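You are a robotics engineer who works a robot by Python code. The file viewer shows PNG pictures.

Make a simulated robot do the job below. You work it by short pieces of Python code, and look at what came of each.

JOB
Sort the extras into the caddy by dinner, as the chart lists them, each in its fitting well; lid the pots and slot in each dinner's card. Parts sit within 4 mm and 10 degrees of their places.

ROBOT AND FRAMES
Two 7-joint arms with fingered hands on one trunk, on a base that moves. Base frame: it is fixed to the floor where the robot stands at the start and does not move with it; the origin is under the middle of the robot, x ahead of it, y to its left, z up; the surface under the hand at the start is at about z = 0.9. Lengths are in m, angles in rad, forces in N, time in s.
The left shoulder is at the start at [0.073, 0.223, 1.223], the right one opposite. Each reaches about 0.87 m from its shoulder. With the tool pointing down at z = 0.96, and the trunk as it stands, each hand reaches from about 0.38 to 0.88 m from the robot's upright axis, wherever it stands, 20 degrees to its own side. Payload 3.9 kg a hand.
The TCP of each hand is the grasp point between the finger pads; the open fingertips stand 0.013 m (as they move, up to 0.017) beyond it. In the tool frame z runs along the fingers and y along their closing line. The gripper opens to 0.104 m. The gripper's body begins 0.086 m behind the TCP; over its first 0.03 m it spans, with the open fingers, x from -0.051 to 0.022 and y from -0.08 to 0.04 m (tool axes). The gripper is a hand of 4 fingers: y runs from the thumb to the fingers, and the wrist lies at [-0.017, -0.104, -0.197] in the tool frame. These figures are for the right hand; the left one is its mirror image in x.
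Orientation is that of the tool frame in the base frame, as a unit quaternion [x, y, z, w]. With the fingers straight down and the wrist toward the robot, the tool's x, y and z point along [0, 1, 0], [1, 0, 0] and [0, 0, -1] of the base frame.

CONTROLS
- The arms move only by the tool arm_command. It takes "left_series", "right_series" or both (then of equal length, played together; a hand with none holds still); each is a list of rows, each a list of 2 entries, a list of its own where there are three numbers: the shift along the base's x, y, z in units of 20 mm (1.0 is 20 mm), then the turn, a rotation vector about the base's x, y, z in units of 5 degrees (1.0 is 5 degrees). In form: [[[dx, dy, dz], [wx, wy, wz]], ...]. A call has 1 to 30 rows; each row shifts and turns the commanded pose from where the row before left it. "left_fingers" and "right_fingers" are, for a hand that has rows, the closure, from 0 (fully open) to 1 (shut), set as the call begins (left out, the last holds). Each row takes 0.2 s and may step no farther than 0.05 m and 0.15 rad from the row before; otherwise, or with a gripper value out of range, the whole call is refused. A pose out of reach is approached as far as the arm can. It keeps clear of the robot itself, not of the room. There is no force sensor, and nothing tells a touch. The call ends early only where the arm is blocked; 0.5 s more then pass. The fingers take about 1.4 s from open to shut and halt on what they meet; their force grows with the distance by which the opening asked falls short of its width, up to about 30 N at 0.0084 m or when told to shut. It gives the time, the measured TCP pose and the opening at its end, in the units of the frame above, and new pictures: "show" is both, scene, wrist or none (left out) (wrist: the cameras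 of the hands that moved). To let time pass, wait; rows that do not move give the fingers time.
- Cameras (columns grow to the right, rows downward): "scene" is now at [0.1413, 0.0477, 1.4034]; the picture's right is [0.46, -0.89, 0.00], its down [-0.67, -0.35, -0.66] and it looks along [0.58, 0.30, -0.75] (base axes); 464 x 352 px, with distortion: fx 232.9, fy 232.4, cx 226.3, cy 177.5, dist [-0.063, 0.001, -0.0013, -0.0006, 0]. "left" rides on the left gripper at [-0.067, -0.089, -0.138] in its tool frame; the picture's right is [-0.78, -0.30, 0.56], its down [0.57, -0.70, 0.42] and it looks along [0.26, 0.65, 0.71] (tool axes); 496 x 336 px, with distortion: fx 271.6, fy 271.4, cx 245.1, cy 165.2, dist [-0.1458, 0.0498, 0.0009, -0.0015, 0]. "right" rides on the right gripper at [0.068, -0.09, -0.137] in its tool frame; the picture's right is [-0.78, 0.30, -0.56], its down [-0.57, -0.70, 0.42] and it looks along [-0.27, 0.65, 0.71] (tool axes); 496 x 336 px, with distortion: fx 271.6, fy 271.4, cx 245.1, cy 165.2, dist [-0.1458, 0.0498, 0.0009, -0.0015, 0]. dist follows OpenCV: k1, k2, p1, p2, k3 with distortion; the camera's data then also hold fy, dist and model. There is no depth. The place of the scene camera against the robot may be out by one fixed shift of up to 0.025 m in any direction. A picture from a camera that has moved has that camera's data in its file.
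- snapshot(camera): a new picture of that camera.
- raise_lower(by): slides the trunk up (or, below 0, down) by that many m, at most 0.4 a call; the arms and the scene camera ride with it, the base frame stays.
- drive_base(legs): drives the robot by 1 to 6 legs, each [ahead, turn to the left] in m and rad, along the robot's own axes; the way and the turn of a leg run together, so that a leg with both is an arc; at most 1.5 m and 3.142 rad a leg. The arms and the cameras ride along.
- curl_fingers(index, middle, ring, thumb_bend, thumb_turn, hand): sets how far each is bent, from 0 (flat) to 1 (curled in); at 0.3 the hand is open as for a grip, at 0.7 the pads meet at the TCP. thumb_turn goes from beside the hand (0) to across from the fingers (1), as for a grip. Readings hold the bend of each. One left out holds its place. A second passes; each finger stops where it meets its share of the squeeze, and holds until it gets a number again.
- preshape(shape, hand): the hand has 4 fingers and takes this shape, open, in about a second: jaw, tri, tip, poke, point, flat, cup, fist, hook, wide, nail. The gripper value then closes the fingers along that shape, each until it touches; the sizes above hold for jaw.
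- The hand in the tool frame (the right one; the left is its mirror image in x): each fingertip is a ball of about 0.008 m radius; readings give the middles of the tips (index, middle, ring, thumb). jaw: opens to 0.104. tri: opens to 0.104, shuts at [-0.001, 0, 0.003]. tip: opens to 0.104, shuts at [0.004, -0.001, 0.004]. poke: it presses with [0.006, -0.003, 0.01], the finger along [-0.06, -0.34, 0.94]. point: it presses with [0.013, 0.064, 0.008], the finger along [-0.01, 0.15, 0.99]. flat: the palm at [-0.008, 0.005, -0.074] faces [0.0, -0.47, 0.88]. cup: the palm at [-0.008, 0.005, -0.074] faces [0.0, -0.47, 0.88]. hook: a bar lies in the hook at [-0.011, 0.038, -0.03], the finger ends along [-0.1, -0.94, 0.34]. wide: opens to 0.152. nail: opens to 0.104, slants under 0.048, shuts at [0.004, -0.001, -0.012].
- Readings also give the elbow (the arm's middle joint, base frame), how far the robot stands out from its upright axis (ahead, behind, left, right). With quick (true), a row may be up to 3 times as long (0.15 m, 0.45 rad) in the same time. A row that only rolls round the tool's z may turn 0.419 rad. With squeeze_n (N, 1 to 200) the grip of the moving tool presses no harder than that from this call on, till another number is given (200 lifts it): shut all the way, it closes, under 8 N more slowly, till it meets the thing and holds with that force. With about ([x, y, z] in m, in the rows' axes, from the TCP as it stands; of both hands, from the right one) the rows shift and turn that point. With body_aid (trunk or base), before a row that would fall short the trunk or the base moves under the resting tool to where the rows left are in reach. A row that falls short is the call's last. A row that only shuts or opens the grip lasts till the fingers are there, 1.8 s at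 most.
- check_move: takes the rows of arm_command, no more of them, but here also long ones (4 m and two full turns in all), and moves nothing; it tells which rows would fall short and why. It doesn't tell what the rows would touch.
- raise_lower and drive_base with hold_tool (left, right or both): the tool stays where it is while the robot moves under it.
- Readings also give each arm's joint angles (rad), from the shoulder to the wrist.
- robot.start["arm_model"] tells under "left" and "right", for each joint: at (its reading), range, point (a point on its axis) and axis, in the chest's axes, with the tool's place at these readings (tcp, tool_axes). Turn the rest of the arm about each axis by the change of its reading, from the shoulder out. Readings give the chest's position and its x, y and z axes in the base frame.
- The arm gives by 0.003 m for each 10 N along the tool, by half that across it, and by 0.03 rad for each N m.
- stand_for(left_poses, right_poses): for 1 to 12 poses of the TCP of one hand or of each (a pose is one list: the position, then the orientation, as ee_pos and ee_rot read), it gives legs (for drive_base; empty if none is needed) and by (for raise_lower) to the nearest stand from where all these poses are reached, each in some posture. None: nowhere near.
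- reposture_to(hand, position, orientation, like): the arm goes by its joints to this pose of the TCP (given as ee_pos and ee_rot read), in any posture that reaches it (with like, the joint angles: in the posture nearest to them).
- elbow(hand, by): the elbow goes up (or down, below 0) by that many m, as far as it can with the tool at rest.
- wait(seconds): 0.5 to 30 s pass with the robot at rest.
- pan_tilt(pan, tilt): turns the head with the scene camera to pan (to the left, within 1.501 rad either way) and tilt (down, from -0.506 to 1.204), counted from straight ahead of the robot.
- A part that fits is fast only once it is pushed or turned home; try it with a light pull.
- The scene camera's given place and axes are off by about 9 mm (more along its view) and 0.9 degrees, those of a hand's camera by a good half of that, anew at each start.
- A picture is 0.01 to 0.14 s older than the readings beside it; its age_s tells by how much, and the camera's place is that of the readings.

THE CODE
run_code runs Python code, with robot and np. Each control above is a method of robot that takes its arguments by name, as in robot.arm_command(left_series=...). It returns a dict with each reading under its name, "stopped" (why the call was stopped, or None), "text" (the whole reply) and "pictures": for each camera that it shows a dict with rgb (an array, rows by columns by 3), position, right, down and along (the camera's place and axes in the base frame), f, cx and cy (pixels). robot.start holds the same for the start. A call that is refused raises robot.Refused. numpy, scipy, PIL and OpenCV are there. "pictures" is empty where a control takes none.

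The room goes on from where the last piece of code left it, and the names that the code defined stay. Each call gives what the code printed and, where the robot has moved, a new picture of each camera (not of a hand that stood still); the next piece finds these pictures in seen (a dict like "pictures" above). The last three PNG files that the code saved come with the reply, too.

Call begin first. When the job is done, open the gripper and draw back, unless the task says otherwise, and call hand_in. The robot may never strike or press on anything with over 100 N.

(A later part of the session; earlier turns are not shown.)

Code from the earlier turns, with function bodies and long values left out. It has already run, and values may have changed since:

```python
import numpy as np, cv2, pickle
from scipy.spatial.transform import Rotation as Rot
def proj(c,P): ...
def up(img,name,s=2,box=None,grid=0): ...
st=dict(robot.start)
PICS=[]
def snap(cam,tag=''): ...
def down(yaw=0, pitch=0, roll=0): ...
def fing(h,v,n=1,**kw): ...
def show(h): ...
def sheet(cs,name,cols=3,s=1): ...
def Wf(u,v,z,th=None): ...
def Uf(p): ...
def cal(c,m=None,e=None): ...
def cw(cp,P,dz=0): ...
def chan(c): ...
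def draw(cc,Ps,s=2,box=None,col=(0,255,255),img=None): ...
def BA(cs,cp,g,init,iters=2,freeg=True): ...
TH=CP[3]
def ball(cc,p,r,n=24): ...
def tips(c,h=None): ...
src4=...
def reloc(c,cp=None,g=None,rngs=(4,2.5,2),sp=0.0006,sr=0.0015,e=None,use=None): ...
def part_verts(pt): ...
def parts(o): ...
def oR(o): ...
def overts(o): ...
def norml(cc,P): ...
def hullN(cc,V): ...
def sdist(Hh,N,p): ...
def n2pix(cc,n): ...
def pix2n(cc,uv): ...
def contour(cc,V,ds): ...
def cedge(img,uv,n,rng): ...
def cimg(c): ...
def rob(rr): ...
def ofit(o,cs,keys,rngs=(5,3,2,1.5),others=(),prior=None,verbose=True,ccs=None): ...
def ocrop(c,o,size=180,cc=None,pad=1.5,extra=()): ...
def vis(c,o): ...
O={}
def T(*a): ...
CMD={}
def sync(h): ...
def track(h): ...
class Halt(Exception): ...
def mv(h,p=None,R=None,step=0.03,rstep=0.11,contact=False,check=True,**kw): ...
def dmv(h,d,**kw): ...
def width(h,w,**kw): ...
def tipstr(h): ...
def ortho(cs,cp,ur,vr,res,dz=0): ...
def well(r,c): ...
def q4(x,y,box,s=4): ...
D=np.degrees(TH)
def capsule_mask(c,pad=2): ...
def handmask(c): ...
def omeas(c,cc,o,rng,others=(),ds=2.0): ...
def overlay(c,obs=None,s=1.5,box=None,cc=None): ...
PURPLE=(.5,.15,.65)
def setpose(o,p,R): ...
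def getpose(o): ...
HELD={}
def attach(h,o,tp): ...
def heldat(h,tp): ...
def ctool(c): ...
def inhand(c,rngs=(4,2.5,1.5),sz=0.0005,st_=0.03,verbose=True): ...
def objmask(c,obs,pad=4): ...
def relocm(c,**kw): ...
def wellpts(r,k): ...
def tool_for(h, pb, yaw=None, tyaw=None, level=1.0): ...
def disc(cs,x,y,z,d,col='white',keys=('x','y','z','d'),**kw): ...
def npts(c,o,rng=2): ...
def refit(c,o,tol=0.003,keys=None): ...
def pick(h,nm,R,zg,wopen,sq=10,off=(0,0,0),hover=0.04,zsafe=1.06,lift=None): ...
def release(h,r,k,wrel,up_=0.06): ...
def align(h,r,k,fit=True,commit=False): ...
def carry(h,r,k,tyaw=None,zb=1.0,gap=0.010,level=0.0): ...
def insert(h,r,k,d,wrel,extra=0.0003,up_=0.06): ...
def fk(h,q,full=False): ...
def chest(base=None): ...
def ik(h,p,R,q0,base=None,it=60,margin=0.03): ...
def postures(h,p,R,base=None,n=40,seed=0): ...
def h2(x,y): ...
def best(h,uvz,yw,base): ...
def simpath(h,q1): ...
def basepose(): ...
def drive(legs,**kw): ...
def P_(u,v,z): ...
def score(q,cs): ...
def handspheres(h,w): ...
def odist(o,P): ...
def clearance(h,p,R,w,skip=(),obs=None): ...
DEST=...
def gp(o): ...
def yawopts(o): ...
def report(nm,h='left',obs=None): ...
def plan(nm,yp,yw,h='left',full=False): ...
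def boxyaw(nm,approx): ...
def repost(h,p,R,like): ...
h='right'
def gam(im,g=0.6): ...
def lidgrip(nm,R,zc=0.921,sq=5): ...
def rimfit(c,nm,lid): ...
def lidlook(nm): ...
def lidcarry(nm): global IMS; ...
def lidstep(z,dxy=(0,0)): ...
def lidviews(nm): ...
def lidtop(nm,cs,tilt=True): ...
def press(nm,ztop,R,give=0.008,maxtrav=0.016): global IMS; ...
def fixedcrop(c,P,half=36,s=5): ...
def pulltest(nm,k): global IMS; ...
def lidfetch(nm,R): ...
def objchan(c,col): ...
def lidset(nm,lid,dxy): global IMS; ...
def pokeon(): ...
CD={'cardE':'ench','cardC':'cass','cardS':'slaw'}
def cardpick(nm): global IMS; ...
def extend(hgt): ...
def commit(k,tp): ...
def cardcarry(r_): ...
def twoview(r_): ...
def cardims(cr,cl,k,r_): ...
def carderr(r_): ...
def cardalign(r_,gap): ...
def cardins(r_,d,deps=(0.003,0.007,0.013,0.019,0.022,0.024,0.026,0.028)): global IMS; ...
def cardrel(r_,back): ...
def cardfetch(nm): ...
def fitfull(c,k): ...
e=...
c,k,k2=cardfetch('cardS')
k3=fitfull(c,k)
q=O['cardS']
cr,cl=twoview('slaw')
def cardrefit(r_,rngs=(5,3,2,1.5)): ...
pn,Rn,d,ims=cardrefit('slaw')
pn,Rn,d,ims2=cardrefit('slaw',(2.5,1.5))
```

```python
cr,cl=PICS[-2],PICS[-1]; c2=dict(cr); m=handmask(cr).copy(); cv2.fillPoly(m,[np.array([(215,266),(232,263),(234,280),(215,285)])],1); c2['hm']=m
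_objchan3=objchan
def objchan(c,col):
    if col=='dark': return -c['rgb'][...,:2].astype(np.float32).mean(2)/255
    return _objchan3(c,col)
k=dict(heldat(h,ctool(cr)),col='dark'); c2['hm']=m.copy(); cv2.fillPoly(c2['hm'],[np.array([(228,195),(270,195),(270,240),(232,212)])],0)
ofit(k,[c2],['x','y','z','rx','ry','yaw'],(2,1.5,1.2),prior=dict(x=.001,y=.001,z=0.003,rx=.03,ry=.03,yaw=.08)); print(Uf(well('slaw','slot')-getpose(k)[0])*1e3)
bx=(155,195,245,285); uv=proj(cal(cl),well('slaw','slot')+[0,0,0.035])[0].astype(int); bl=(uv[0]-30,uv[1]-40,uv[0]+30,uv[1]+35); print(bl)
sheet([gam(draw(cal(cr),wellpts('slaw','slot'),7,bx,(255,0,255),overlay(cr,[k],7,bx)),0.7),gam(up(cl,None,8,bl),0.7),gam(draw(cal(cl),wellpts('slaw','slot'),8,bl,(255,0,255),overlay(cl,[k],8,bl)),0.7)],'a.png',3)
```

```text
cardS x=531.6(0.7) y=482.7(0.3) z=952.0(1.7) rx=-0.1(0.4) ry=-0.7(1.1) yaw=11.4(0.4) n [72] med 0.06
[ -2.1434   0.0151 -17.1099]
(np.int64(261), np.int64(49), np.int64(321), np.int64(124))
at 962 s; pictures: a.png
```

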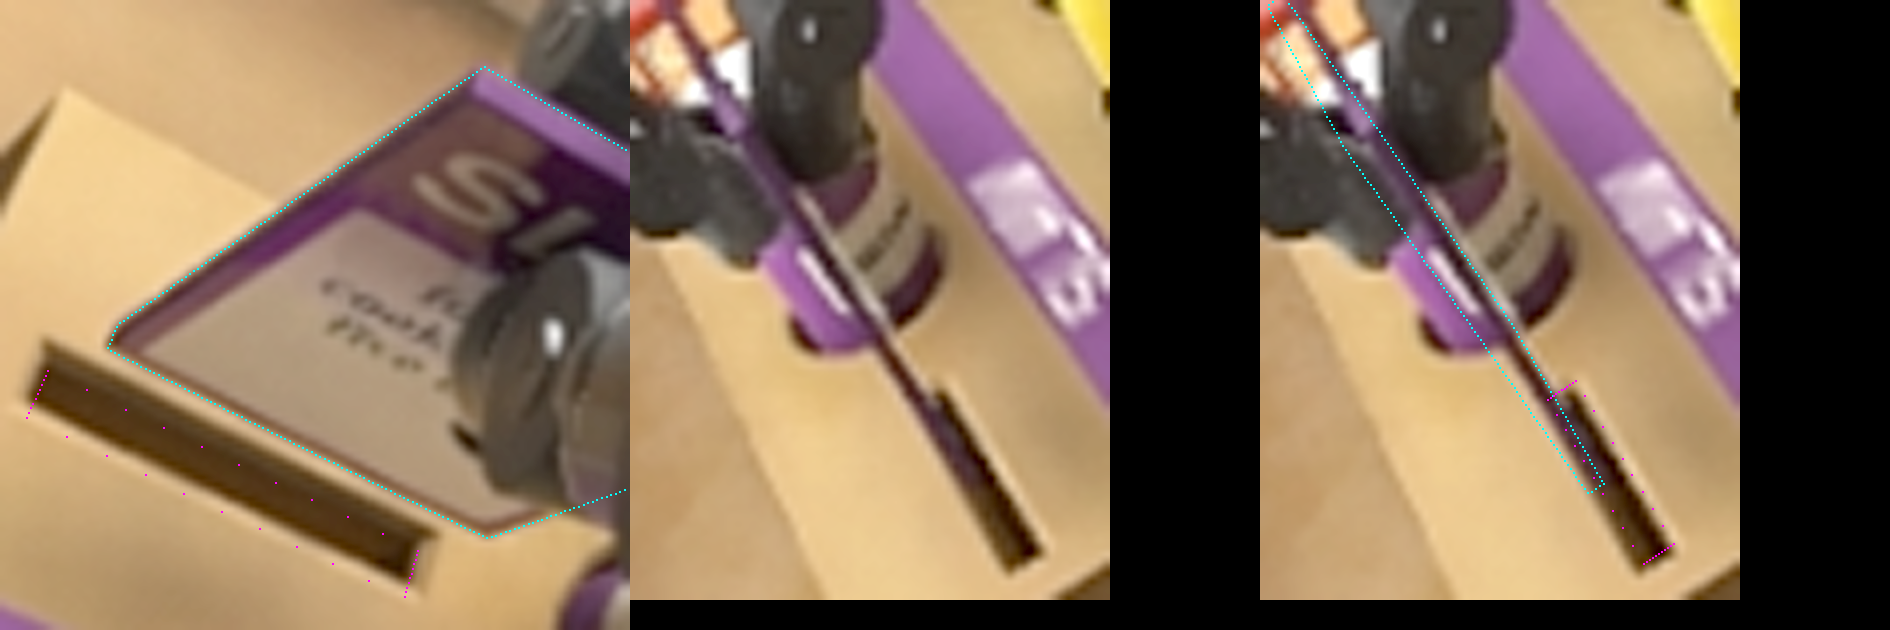

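```python
exec(src4.split('_a=np.arange')[0].replace('len(i)<20','len(i)<8'))
cr.pop('hm',None); cr['mask']=objmask(cr,O.values(),pad=1); print(reloc(cr,sp=0.0012,sr=0.001)); cr.pop('mask'); cr.pop('hm',None)
c2=dict(cr); c2['hm']=m.copy(); cv2.fillPoly(c2['hm'],[np.array([(228,195),(270,195),(270,240),(232,212)])],0)
k=dict(heldat(h,ctool(cr)),col='dark'); ofit(k,[c2],['x','y','z','rx','ry','yaw'],(2,1.5,1.2),prior=dict(x=.001,y=.001,z=0.0005,rx=.03,ry=.03,yaw=.08)); k['col']=PURPLE
commit(k,ctool(cr)); d=carderr('slaw'); ims=cardims(cr,cl,q,'slaw')
dmv(h,d+[0,0,0.005],step=0.005); cr,cl=twoview('slaw'); d=carderr('slaw')
sheet(ims+cardims(cr,cl,q,'slaw'),'a.png',4)
```

```text
(24, 0.15348001740802963, array([-0.8917, -0.3393, -0.3608, -0.0684,  0.048 ,  0.0766]))
cardS x=530.6(0.7) y=482.4(0.2) z=952.8(0.5) rx=0.0(0.3) ry=-0.3(0.8) yaw=11.6(0.3) n [71] med 0.07
 held [-2.6 -4.7 62. ] [0.1 3.3]
 slot-bottom (u,v,z) [ -0.8  -0.2 -17.8] tilt [ 0.  -0.3] yaw -0.2
 reloc R (9, 0.1369805086724785, array([ 0.6346, -0.3321,  0.3547, -0.1015, -0.1545,  0.1407]))
 reloc L (38, 0.10537190273425763, array([ 0.4413, -0.2697, -0.0076,  0.0777, -0.338 ,  0.6592]))
 slot-bottom (u,v,z) [ 0.6 -0.  -5.2] tilt [ 0.  -0.3] yaw -0.2
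at 963 s; pictures: scene, right, a.png
```

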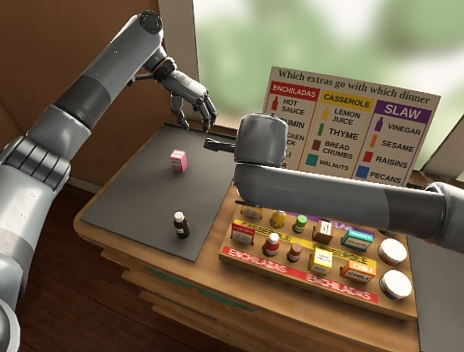

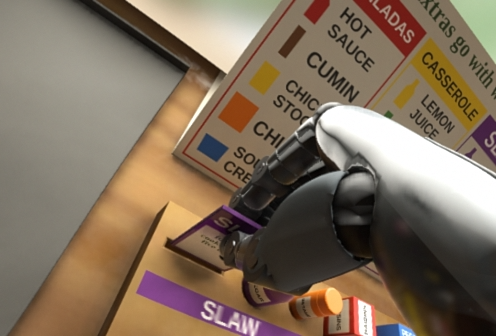

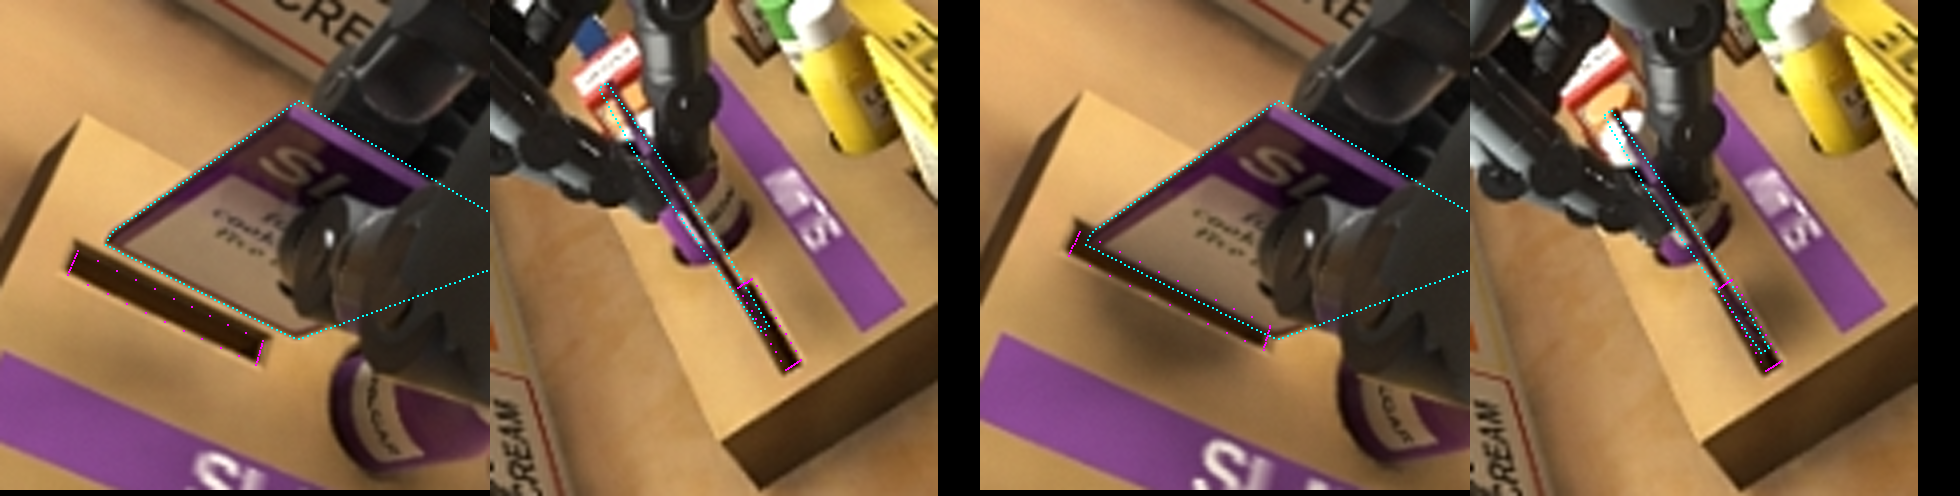

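```python
dep=cardins('slaw',d*[.5,.5,1],deps=(0.003,0.007,0.013,0.019,0.023,0.026,0.028,0.030)); cr,cl=twoview('slaw'); carderr('slaw'); e=ctool(cr)[0]-CMD[h][0]; sheet(cardims(cr,cl,q,'slaw'),'a.png',3)
```

```text
depth 3 give [0.3 0.5 0.3] [[8, 4, 4], [-11, 6, 3], [-30, -5, -64], [0, -10, 3]]
depth 7 give [ 0.8 -0.4 -1.1] [[8, 4, 4], [-11, 6, 3], [-30, -5, -64], [0, -10, 3]]
depth 13 give [0.2 0.1 0.2] [[8, 4, 4], [-11, 6, 3], [-30, -5, -64], [0, -10, 3]]
depth 19 give [ 1.   0.6 -1. ] [[8, 4, 4], [-11, 6, 3], [-30, -5, -64], [0, -10, 3]]
depth 23 give [ 0.  -0.5  0.6] [[8, 4, 4], [-11, 6, 3], [-30, -5, -64], [0, -10, 3]]
depth 26 give [0.1 0.2 1.1] [[8, 4, 4], [-11, 6, 3], [-30, -5, -64], [0, -10, 3]]
depth 28 give [-0.   0.3  2.2] [[8, 3, 4], [-11, 6, 3], [-30, -5, -64], [0, -10, 3]]
 reloc R (9, 0.09082625105401783, array([-0.0026, -0.622 ,  0.3276, -0.0744,  0.0052,  0.0597]))
 reloc L (31, 0.1060204419700287, array([-0.0811,  0.1419, -0.1099,  0.2496, -0.1258,  0.0057]))
 slot-bottom (u,v,z) [ 0.   0.1 25. ] tilt [ 0.1 -0.5] yaw -0.3
at 969 s; pictures: scene, right, a.png
```

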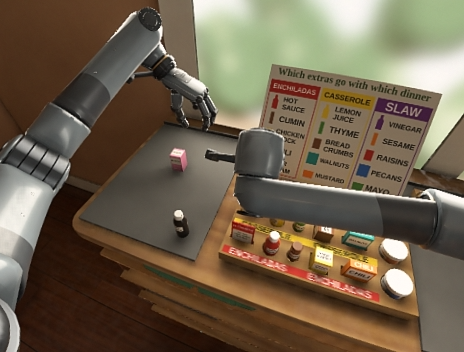

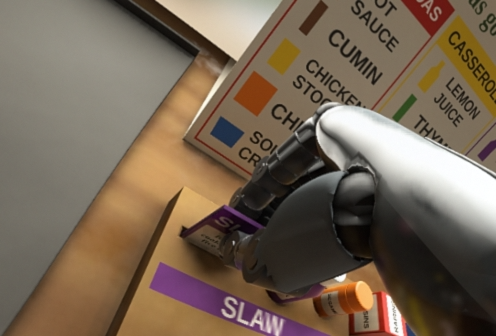

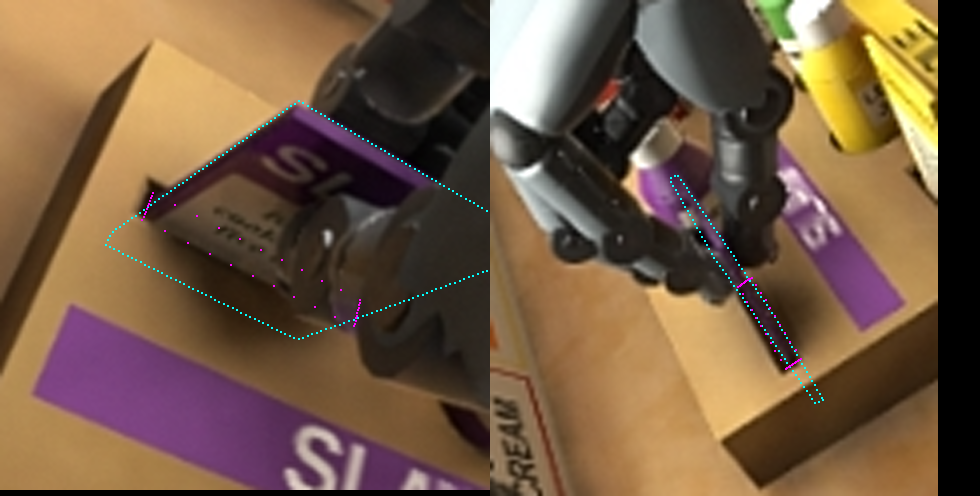

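```python
cr,cl=cardrel('slaw',0.002)
mv(h,np.r_[CMD[h][0][:2],1.09]); FV=[]
mv('left',P_(0.62,0.60,1.10),down(D-60))
def tour(hh,lst):
    for (u,v,z),R in lst:
        try: mv(hh,P_(u,v,z),R)
        except Halt as e: print(hh,(u,v),str(e)[:120]); continue
        c=snap(hh,'final'); r=relocm(c,sp=0.0008,sr=0.0015); FV.append(c); print(c['id'],hh,None if r is None else r[0],end='; ')
tour('right',(((0.62,0.30,1.08),down(D+10,-12)),((0.54,0.30,1.07),down(D+10,0)),((0.55,0.22,1.08),down(D+30,-8)),((0.62,0.18,1.09),down(D+20,-15)),((0.54,0.10,1.08),down(D+20,-8)),((0.60,0.0,1.08),down(D+20,-15)),((0.56,-0.07,1.05),down(D+35,0))))
mv('right',P_(0.58,-0.15,1.14),down(D))
tour('left',(((0.60,0.52,1.06),down(D-45,0)),((0.57,0.50,1.07),down(D-20,-5)),((0.62,0.42,1.09),down(D-10,-15)),((0.55,0.40,1.08),down(D-20,0)),((0.58,0.28,1.09),down(D-15,-12)),((0.56,0.17,1.09),down(D-15,-12))))
mv('left',P_(0.58,0.30,1.13)); mv('left',P_(0.60,0.62,1.14),down(D))
sheet(FV[:12],'a.png',3)
```

```text
[0.8018 0.5065 0.3777]
396 right 34; 397 right 28; 398 right 56; 399 right 49; 400 right 64; 401 right 32; 402 right 21; 403 left 36; 404 left 31; 405 left 39; 406 left 47; 407 left 66; 408 left 53;
at 1001 s; pictures: scene, right, left, a.png
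```

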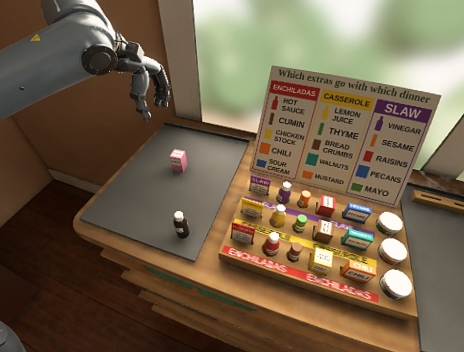

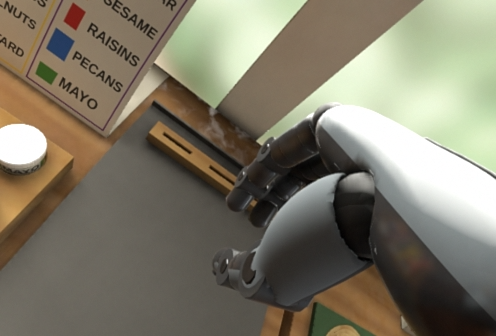

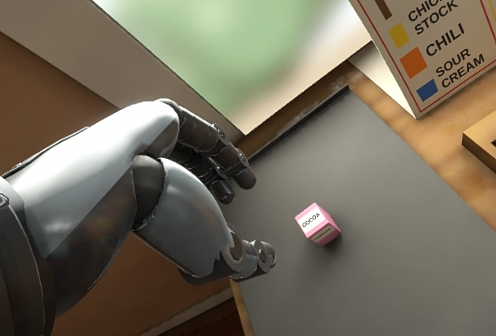

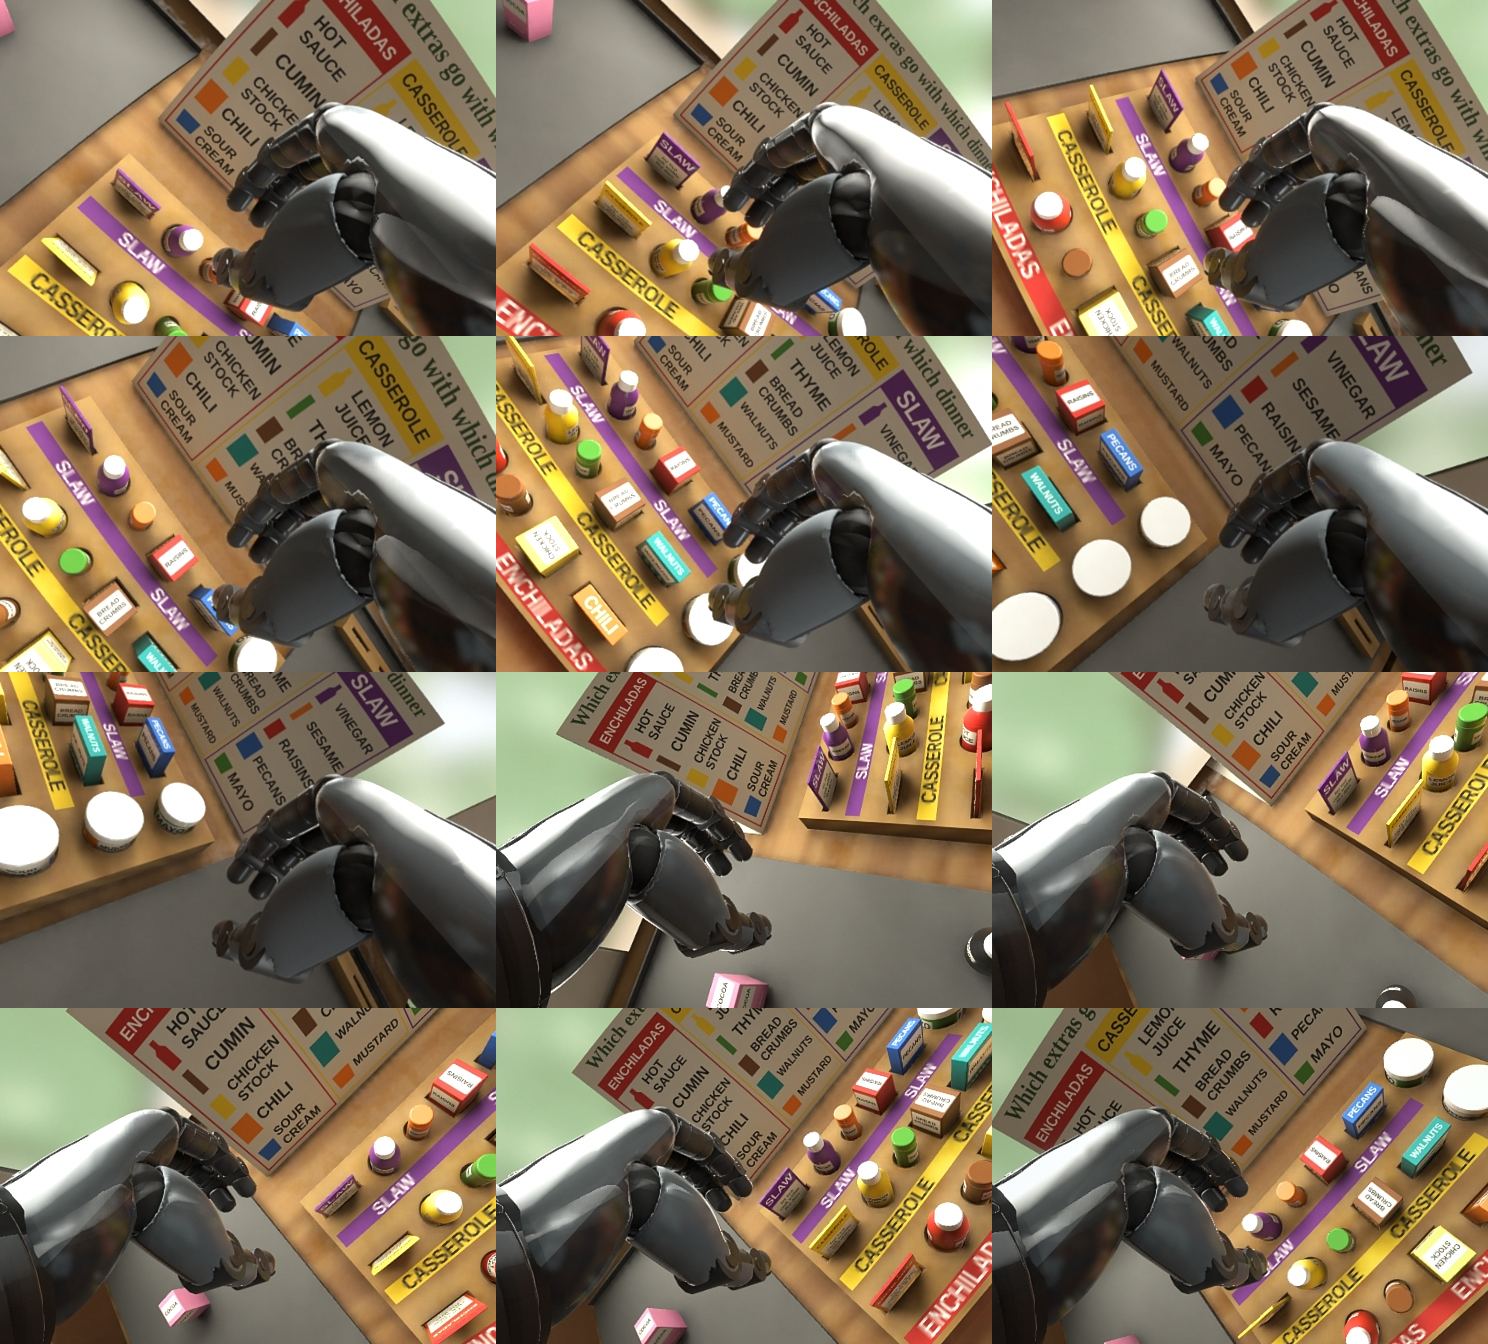

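```python
ALL=dict(DEST); ALL.update(thyme=('cass','jar'),chili=('ench','box'),cardE=('ench','slot'),cardC=('cass','slot'),cardS=('slaw','slot'),lidC=('ench','pot'),lidB=('cass','pot'),lidA=('slaw','pot'))
RES={}
for nm,(r_,k_) in ALL.items():
    o=dict(O[nm]); w=well(r_,k_); o['piv']=o['h']; o.update(rx=0,ry=0)
    if nm.startswith('card'): o.update(z=0.9095,ly=0.050,col=None)
    if nm in('crumbs','cumin','chili','sesame','stock'): o['col']=None
    if not nm.startswith('lid'): o['zmin']=w[2]
    cs=[c for c in FV if vis(c,o)>0.6]
    # model only the part that stands above the caddy
    if not nm.startswith('lid'):
        cut=w[2]+0.002-o['z']; o['z']+=cut; o['h']-=cut; o['piv']=o['h']
        if o['kind']=='bottle': o['hb']-=cut; o['hc']-=cut
    keys=['x','y','z','rx','ry']+(['yaw'] if o['kind']=='box' else [])
    ofit(o,cs,keys,(4,2.5,1.5),others=[b for n,b in O.items() if n!=nm and n not in('sour','mustard','mayo')],prior=dict(rx=.03,ry=.03,yaw=.05),verbose=False); RES[nm]=o
    dt=Uf(np.array([o['x'],o['y'],0])-[w[0],w[1],0])*1e3; a_=Uf(oR(o).apply([0,0,1.]))
    print('%-8s views %d top off u %.1f v %.1f  top z %.1f  lean u %.1f v %.1f'%(nm,len(cs),dt[0],dt[1],(o['z']+o['h'])*1e3,np.degrees(a_[0]),np.degrees(a_[1])),'yaw %.1f'%np.degrees((o['yaw']-TH+np.pi/4)%(np.pi/2)-np.pi/4) if o['kind']=='box' else '')
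sheet([overlay(PICS[397],RES.values(),2.5,(0,110,260,336)),overlay(PICS[406],RES.values(),2.5,(236,90,496,320))],'a.png',2)
```

```text
stock    views 4 top off u 1.6 v -0.4  top z 967.4  lean u 0.2 v 0.2 yaw -0.2
crumbs   views 8 top off u -2.1 v -0.2  top z 967.9  lean u -2.8 v 1.4 yaw -0.0
raisins  views 10 top off u 0.7 v -0.4  top z 968.5  lean u 0.3 v -0.1 yaw 0.3
walnuts  views 7 top off u -0.3 v 0.7  top z 975.8  lean u 1.5 v -0.0 yaw -0.0
pecans   views 7 top off u 0.3 v 0.8  top z 976.3  lean u 2.0 v 0.2 yaw -0.1
cumin    views 4 top off u 0.9 v 0.7  top z 975.1  lean u -1.2 v 1.5 
sesame   views 9 top off u -0.3 v -0.4  top z 975.1  lean u -0.0 v 0.4 
hot      views 3 top off u 1.4 v -1.1  top z 989.9  lean u 0.1 v -0.1 
lemon    views 11 top off u 1.2 v -0.2  top z 989.8  lean u 1.3 v 0.0 
vinegar  views 9 top off u -0.0 v -0.3  top z 989.8  lean u 0.4 v 0.4 
thyme    views 10 top off u -0.5 v -0.8  top z 974.7  lean u -0.5 v 2.0 
chili    views 2 top off u 0.1 v -1.4  top z 975.3  lean u 0.5 v 0.9 yaw 0.1
cardE    views 5 top off u 1.7 v 0.4  top z 990.1  lean u -0.9 v -0.3 yaw 0.8
cardC    views 10 top off u -2.8 v -0.4  top z 989.5  lean u -2.3 v -0.1 yaw -1.6
cardS    views 9 top off u 1.5 v 0.8  top z 984.8  lean u 2.0 v 0.0 yaw -0.0
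lidC     views 3 top off u 0.9 v -0.5  top z 958.4  lean u 1.3 v -2.4 
lidB     views 3 top off u 1.2 v 0.2  top z 958.3  lean u -0.4 v -0.3 
lidA     views 4 top off u 3.1 v -0.4  top z 960.0  lean u 10.6 v -3.2
at 1001 s; pictures: a.png
```

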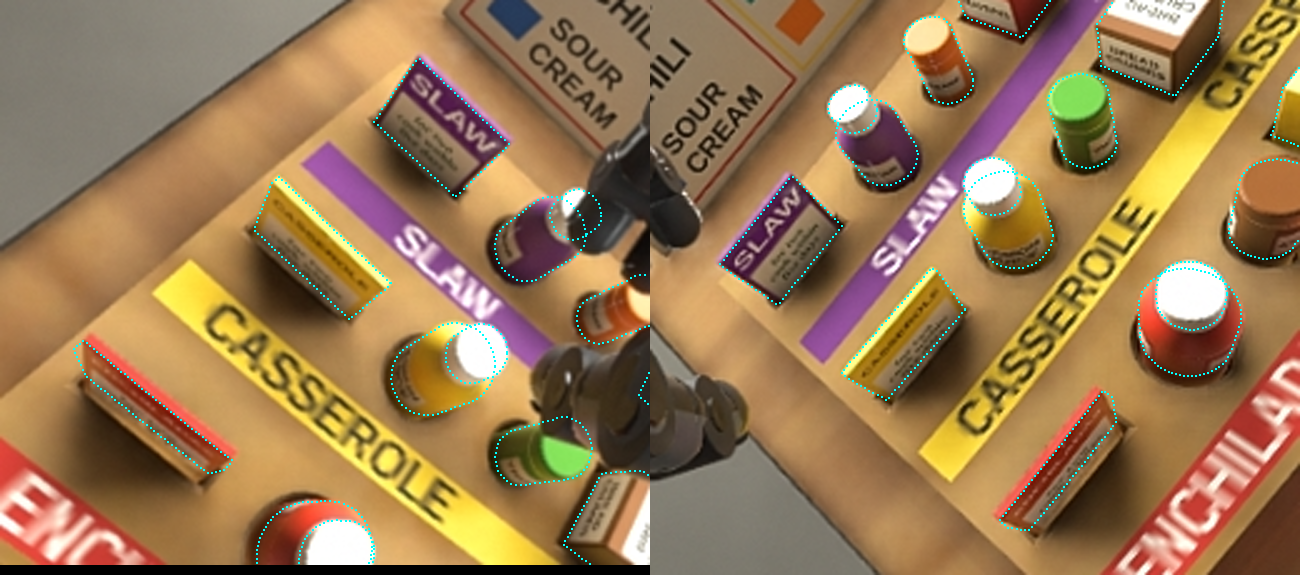

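```python
ims=[]
for nm in('lidA','lidB'):
    for c in FV:
        if vis(c,RES[nm])>0.6: ims.append(ocrop(c,RES[nm],240,pad=1.6))
sheet(ims,'a.png',7)
def topmarks(c,nm,s=8,half=38):
    w=well(CD[nm],'slot'); cc=cal(c); uv=proj(cc,w+[0,0,0.04])[0].astype(int); box=(max(0,uv[0]-half),max(0,uv[1]-half),max(0,uv[0]-half)+2*half,max(0,uv[1]-half)+2*half)
    P=cw(np.r_[w[:2],0.989,TH],[(su*0.0015,sv) for su in(-1,1) for sv in np.linspace(-.025,.025,11)])
    im=draw(cc,P,5,box); cv2.putText(im,'%d %s'%(c['id'],box[:2]),(2,12),0,.35,(255,255,255),1); return im
sheet([topmarks(PICS[i],nm) for nm in CD for i in(397,398,403,406)],'b.png',4)
```

```text
at 1001 s; pictures: a.png, b.png
```

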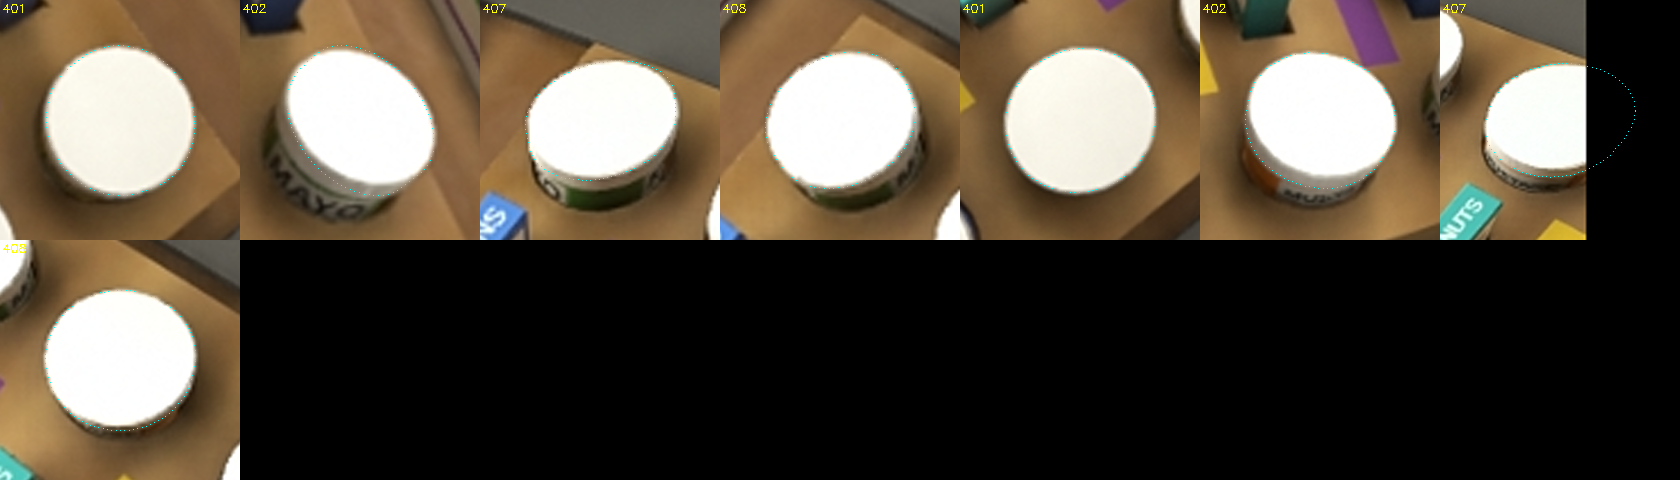

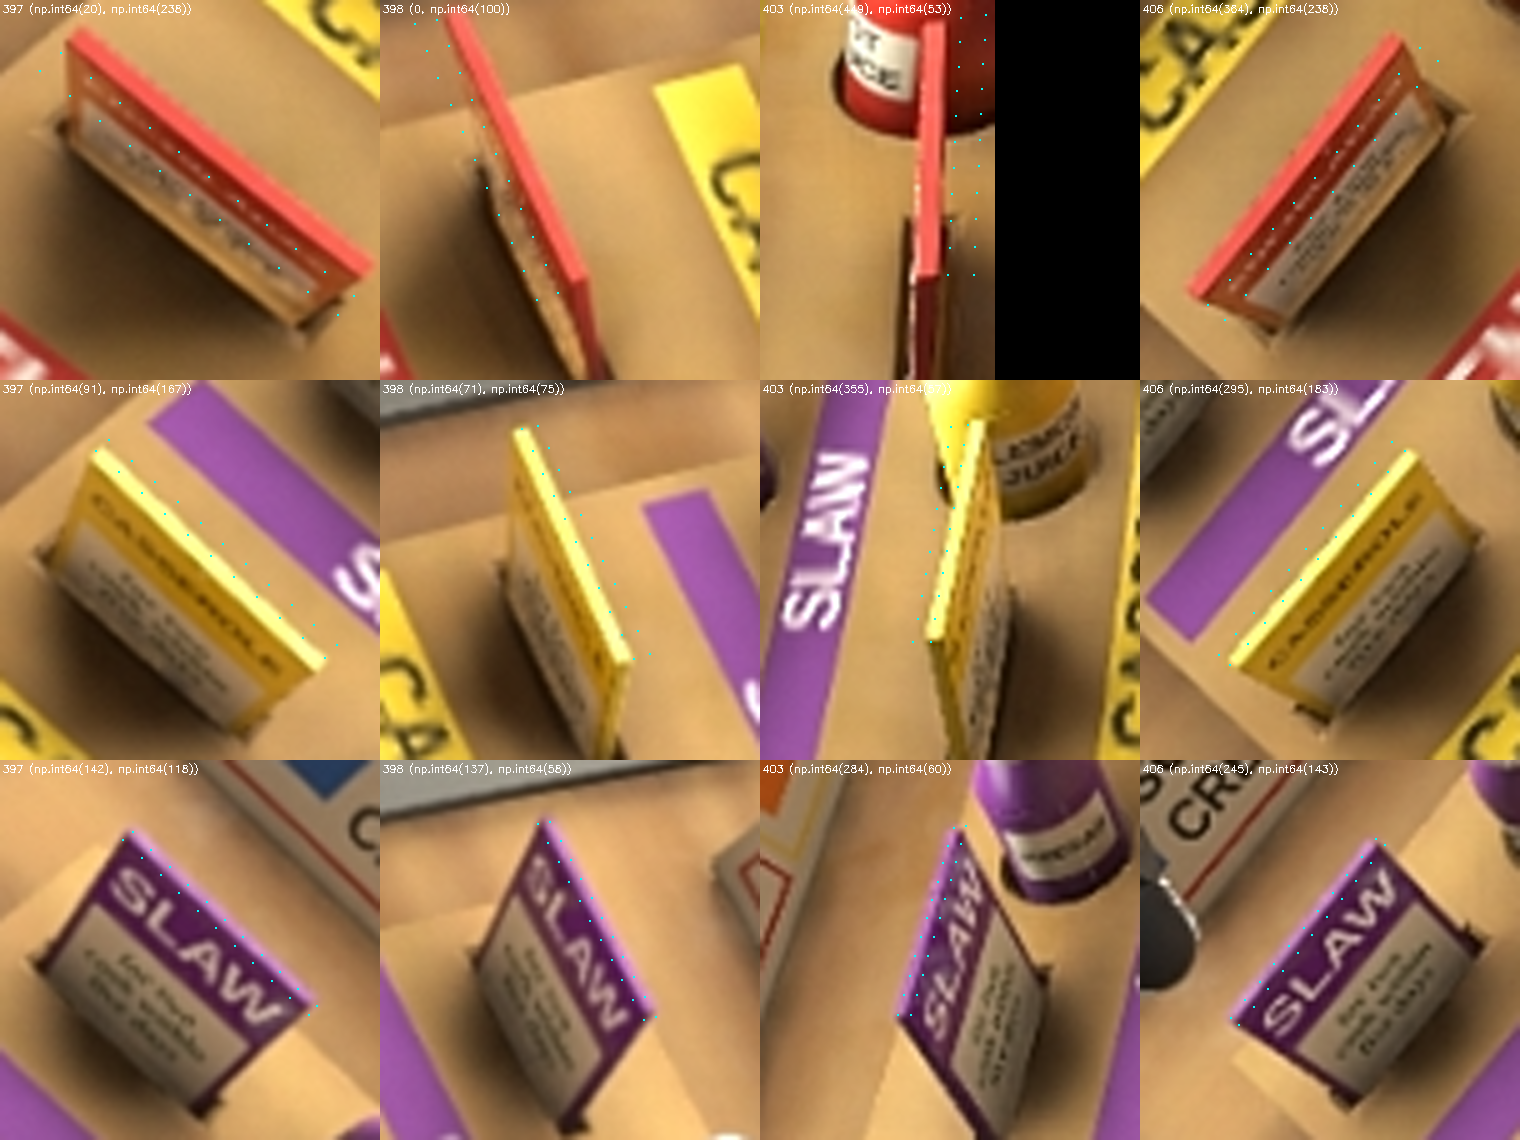

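```python
for nm,pts in dict(cardE=(((397,(20,238),(77,35)),(406,(364,238),(55,290))),((397,(20,238),(368,271)),(406,(364,238),(255,40)))),cardC=(((397,(91,167),(97,72)),(406,(295,183),(95,283))),((397,(91,167),(320,285)),(406,(295,183),(270,73))))).items():
    for ob_ in pts:
        p,e=T(*[(i,q4(*xy,b_,5)) for i,b_,xy in ob_]); print(nm,(Uf(p-well(CD[nm],'slot'))*1e3).round(1),e)
for nm,r_ in(('lidC','ench'),('lidB','cass'),('lidA','slaw')):
    w=well(r_,'pot'); k=dict(name=nm,kind='cyl',x=w[0]+.001,y=w[1],z=0.958,d=0.05,h=1e-5,col='white')
    ofit(k,[c for c in FV if vis(c,k)>0.8],['x','y','z','d','rx','ry'],(3,2,1.5)); print('  off',(Uf([k['x']-w[0],k['y']-w[1],0])*1e3).round(1))
```

```text
cardE [ 3.7 24.5 57.8] [0.3, 0.3]
cardE [  5.6 -24.6  48. ] [0.2, 0.2]
cardC [-3.1 23.9 56.9] [0.5, 0.4]
cardC [ -2.5 -25.3  53.1] [0.2, 0.2]
lidC x=451.3(0.2) y=143.0(4.9) z=958.0(19.1) d=50.8(3.3) rx=-5.4(1.7) ry=5.1(1.7) n [105] med 0.29
  off [1.3 0.5 0. ]
lidB x=523.9(0.1) y=158.1(0.1) z=958.3(0.2) d=50.8(0.1) rx=-1.5(0.4) ry=1.0(0.5) n [99, 90, 86] med 0.23
  off [1.3 0.5 0. ]
lidA x=596.5(0.1) y=173.1(0.1) z=957.8(0.1) d=50.8(0.1) rx=-0.9(0.3) ry=0.7(0.4) n [79, 68, 81, 70] med 0.19
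  off [1.6 0.2 0. ]
at 1001 s; pictures: none, as the robot has not moved
```

```python
mv('left',P_(0.56,0.60,1.10),down(D-80)); mv('left',P_(0.535,0.565,1.055),down(D-85,5))
w=well('ench','slot'); R=down(D)
mv(h,P_(0.58,0.05,1.10),R); mv(h,[w[0],w[1],1.07]); print(st[h+'_width'],tipstr(h)); mv(h,[w[0],w[1],1.01],step=0.015); mv(h,[w[0],w[1],0.984],step=0.008); show(h)
def edgeview():
    cl=snap('left'); cl['e']=EL; cc=cal(cl); uv=proj(cc,w+[0,0,0.04])[0].astype(int); box=(uv[0]-28,uv[1]-32,uv[0]+28,uv[1]+32)
    P=cw(np.r_[w[:2],0.989,TH],[(su*0.0015,sv) for su in(-1,1) for sv in np.linspace(-.025,.025,7)])
    P=np.vstack([P]+[cw(np.r_[w[:2],z,TH],[(su*0.0015,0.025) for su in(-1,1)]) for z in np.arange(0.94,0.989,0.008)])
    return draw(cc,P,6,box)
cl=snap('left'); print(relocm(cl,sp=0.001,sr=0.002)); EL=cl['e']; ims=[edgeview()]
for du in(-0.006,-0.0075,-0.009):
    mv(h,np.array([w[0],w[1],0.984])+Wf(du,0,0),step=0.001,contact=True); ims.append(edgeview())
sheet(ims,'a.png',4)
```

```text
0.0236 [[9, 20, 3], [-10, 19, 4], [-30, -7, -54], [0, -21, 3]]
right [0.3865 0.4528 0.9848] [0.632 0.775 0.    0.   ] w 0.0236 q [1.482, 0.529, -1.524, 2.225, 0.813, -1.663, 2.044] elb [0.4232, 0.0934, 1.2199]
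(27, 0.1444774072418787, array([ 0.6063,  0.1901, -0.4677,  0.4758, -0.2925,  0.9008]))
at 1017 s; pictures: scene, right, left, a.png
```

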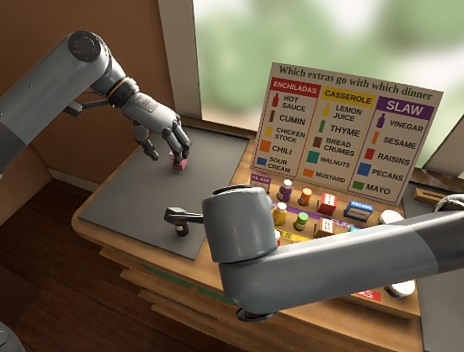

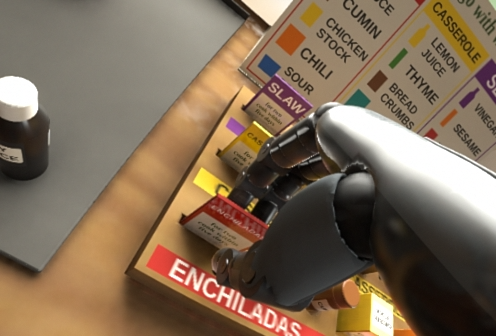

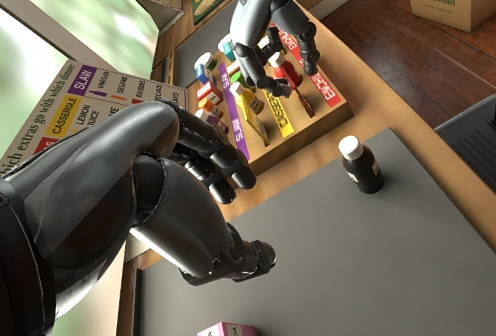

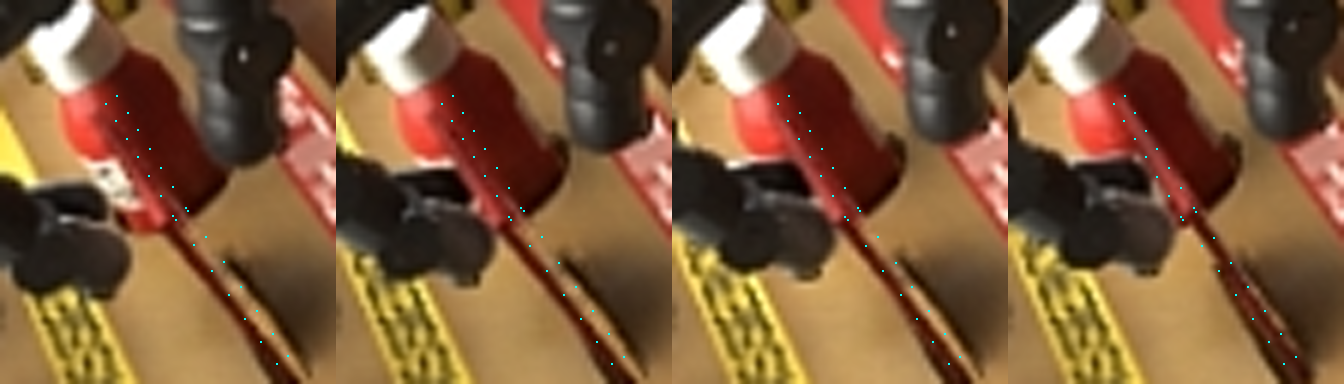

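```python
mv(h,np.array([w[0],w[1],0.984]),step=0.003,contact=True); dmv(h,(0,0,0.02),step=0.008); mv(h,[w[0],w[1],1.08],step=0.02); ims=[edgeview()]
FV=[]; mv('left',P_(0.60,0.60,1.10),down(D-60))
tour('right',(((0.54,0.30,1.07),down(D+10,0)),((0.55,0.22,1.08),down(D+30,-8))))
mv('right',P_(0.58,-0.05,1.14),down(D))
tour('left',(((0.60,0.52,1.06),down(D-45,0)),((0.55,0.40,1.08),down(D-20,0))))
mv('left',P_(0.58,0.62,1.16),down(D))
sheet(ims+[topmarks(c,'cardE') for c in FV[:3]]+[topmarks(c,nm) for nm in('cardC','cardS') for c in(FV[0],FV[2])],'a.png',4)
```

```text
415 right 30; 416 right 59; 417 left 37; 418 left 46;
at 1033 s; pictures: scene, right, left, a.png
```

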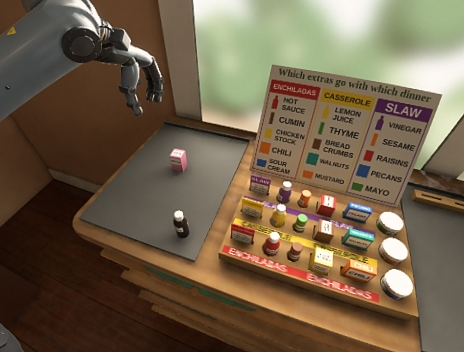

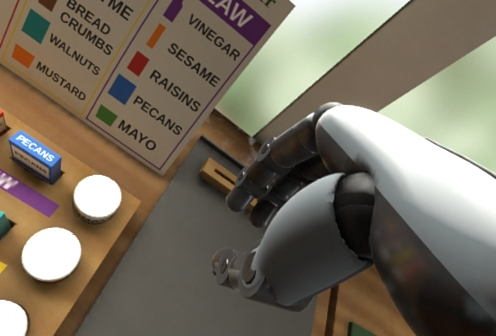

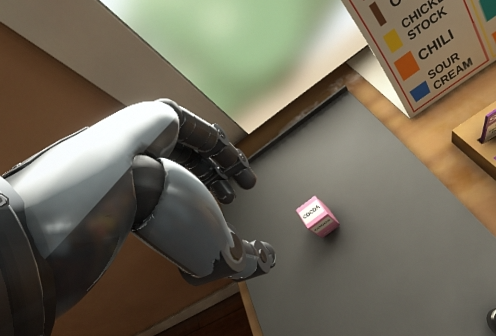

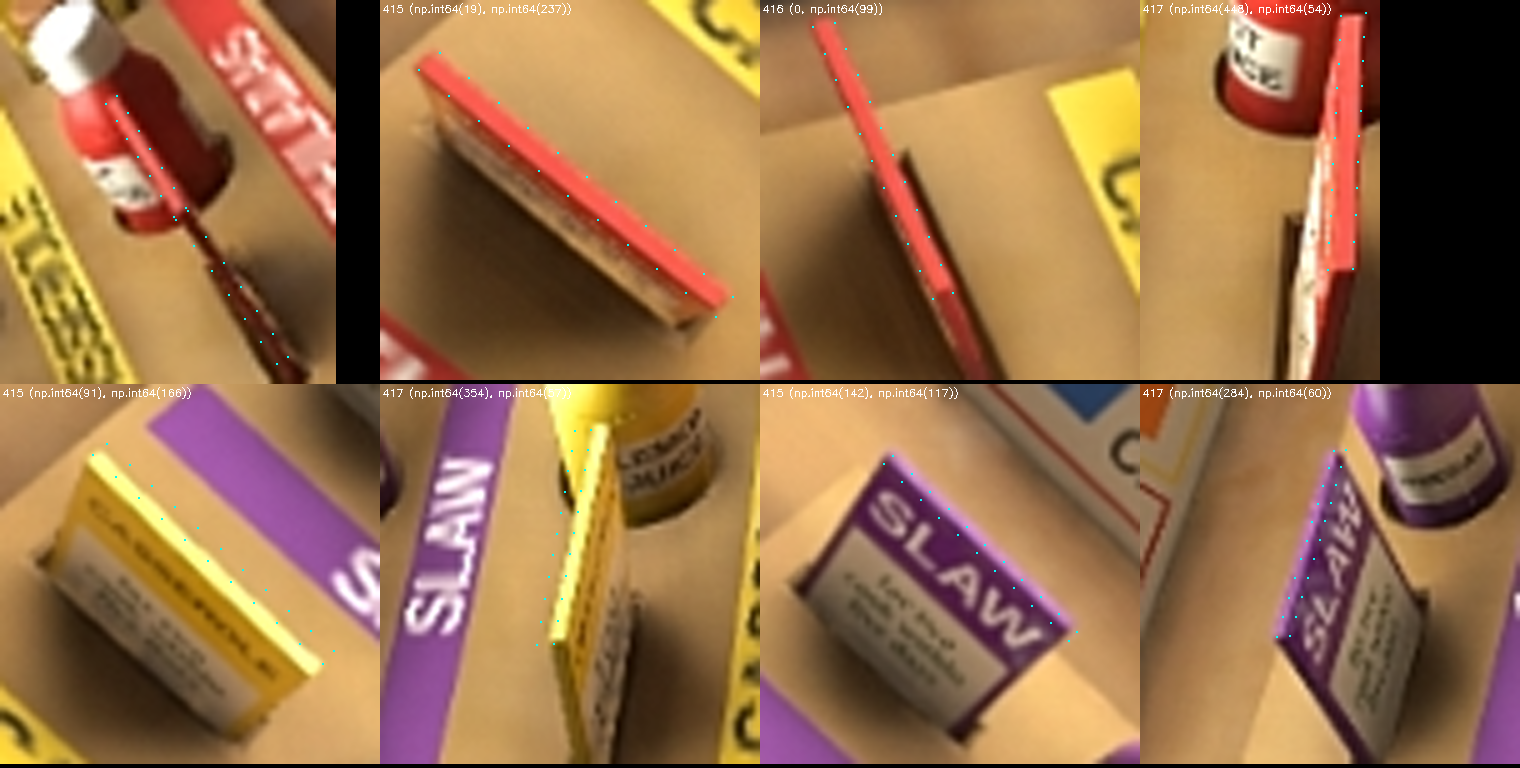

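```python
try:
    mv('right',P_(0.56,-0.18,1.20),down(D))
    mv('left',P_(0.56,0.62,1.20),down(D))
except Exception as e:
    print('exc',repr(e))
try:
    fing('right',0); fing('left',0)
except Exception as e:
    print('exc2',repr(e))
r=robot.pan_tilt(pan=0.0,tilt=0.8)
print(r['text'][:1800])
```

```text
time_s: 1039.8
left_ee_pos: [0.4202, 0.7223, 1.1997]
left_ee_rot: [0.632, 0.775, 0.0, -0.002]
left_width: 0.1032
left_shape: tri
left_bend: [0.31, 0.3, 0.95, 0.34, 0.98]
left_fingertips: [[-0.0117, 0.0577, 0.0022], [0.0119, 0.0606, 0.0045], [0.0304, -0.0073, -0.054], [-0.0003, -0.0601, 0.0019]]
left_joint angles: [0.272, 1.48, 0.253, 2.18, 1.398, -1.532, 0.646]
left_elbow: [0.0192, 0.7918, 1.2141]
right_ee_pos: [0.5849, -0.0604, 1.2002]
right_ee_rot: [0.632, 0.775, -0.001, -0.002]
right_width: 0.102
right_shape: tri
right_bend: [0.31, 0.3, 0.95, 0.34, 0.98]
right_fingertips: [[0.0118, 0.0584, 0.0035], [-0.0119, 0.0606, 0.0028], [-0.0304, -0.007, -0.0541], [0.0001, -0.0594, 0.001]]
right_joint angles: [1.33, 2.122, -1.114, 2.082, 1.794, -1.04, 0.387]
right_elbow: [0.1552, -0.1939, 1.3463]
trunk travel left (down, up): [-0.675, 0.265]
robot x, y, heading: [-0.0002, 0.267, 0.213]
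stands out: [0.583, 0.237, 0.58, 0.559]
chest position: [0.0026, 0.2678, 1.222]
chest axes: [[0.9771, 0.213, -0.0001], [-0.213, 0.9771, 0.0], [0.0001, 0.0, 1.0]]
head pan, tilt: [-0.002, 0.801]
at 1040 s; pictures: scene, right, left
```

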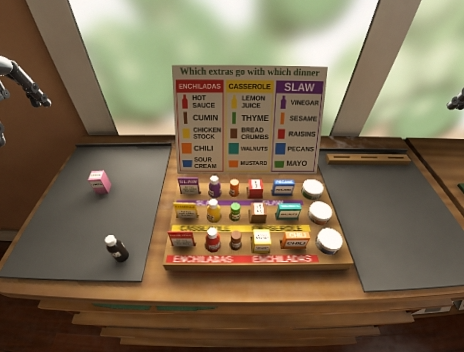

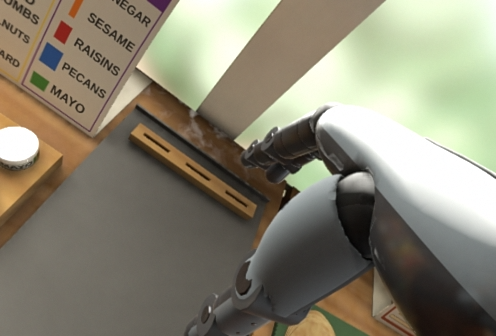

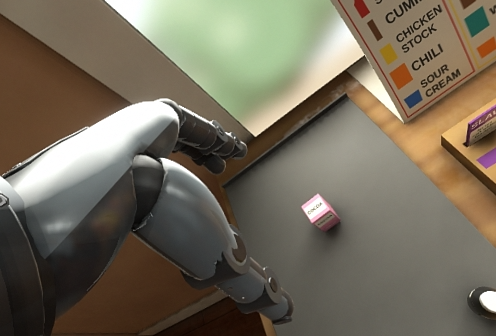

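Request:
hand_in()

```text
Handed in.
```

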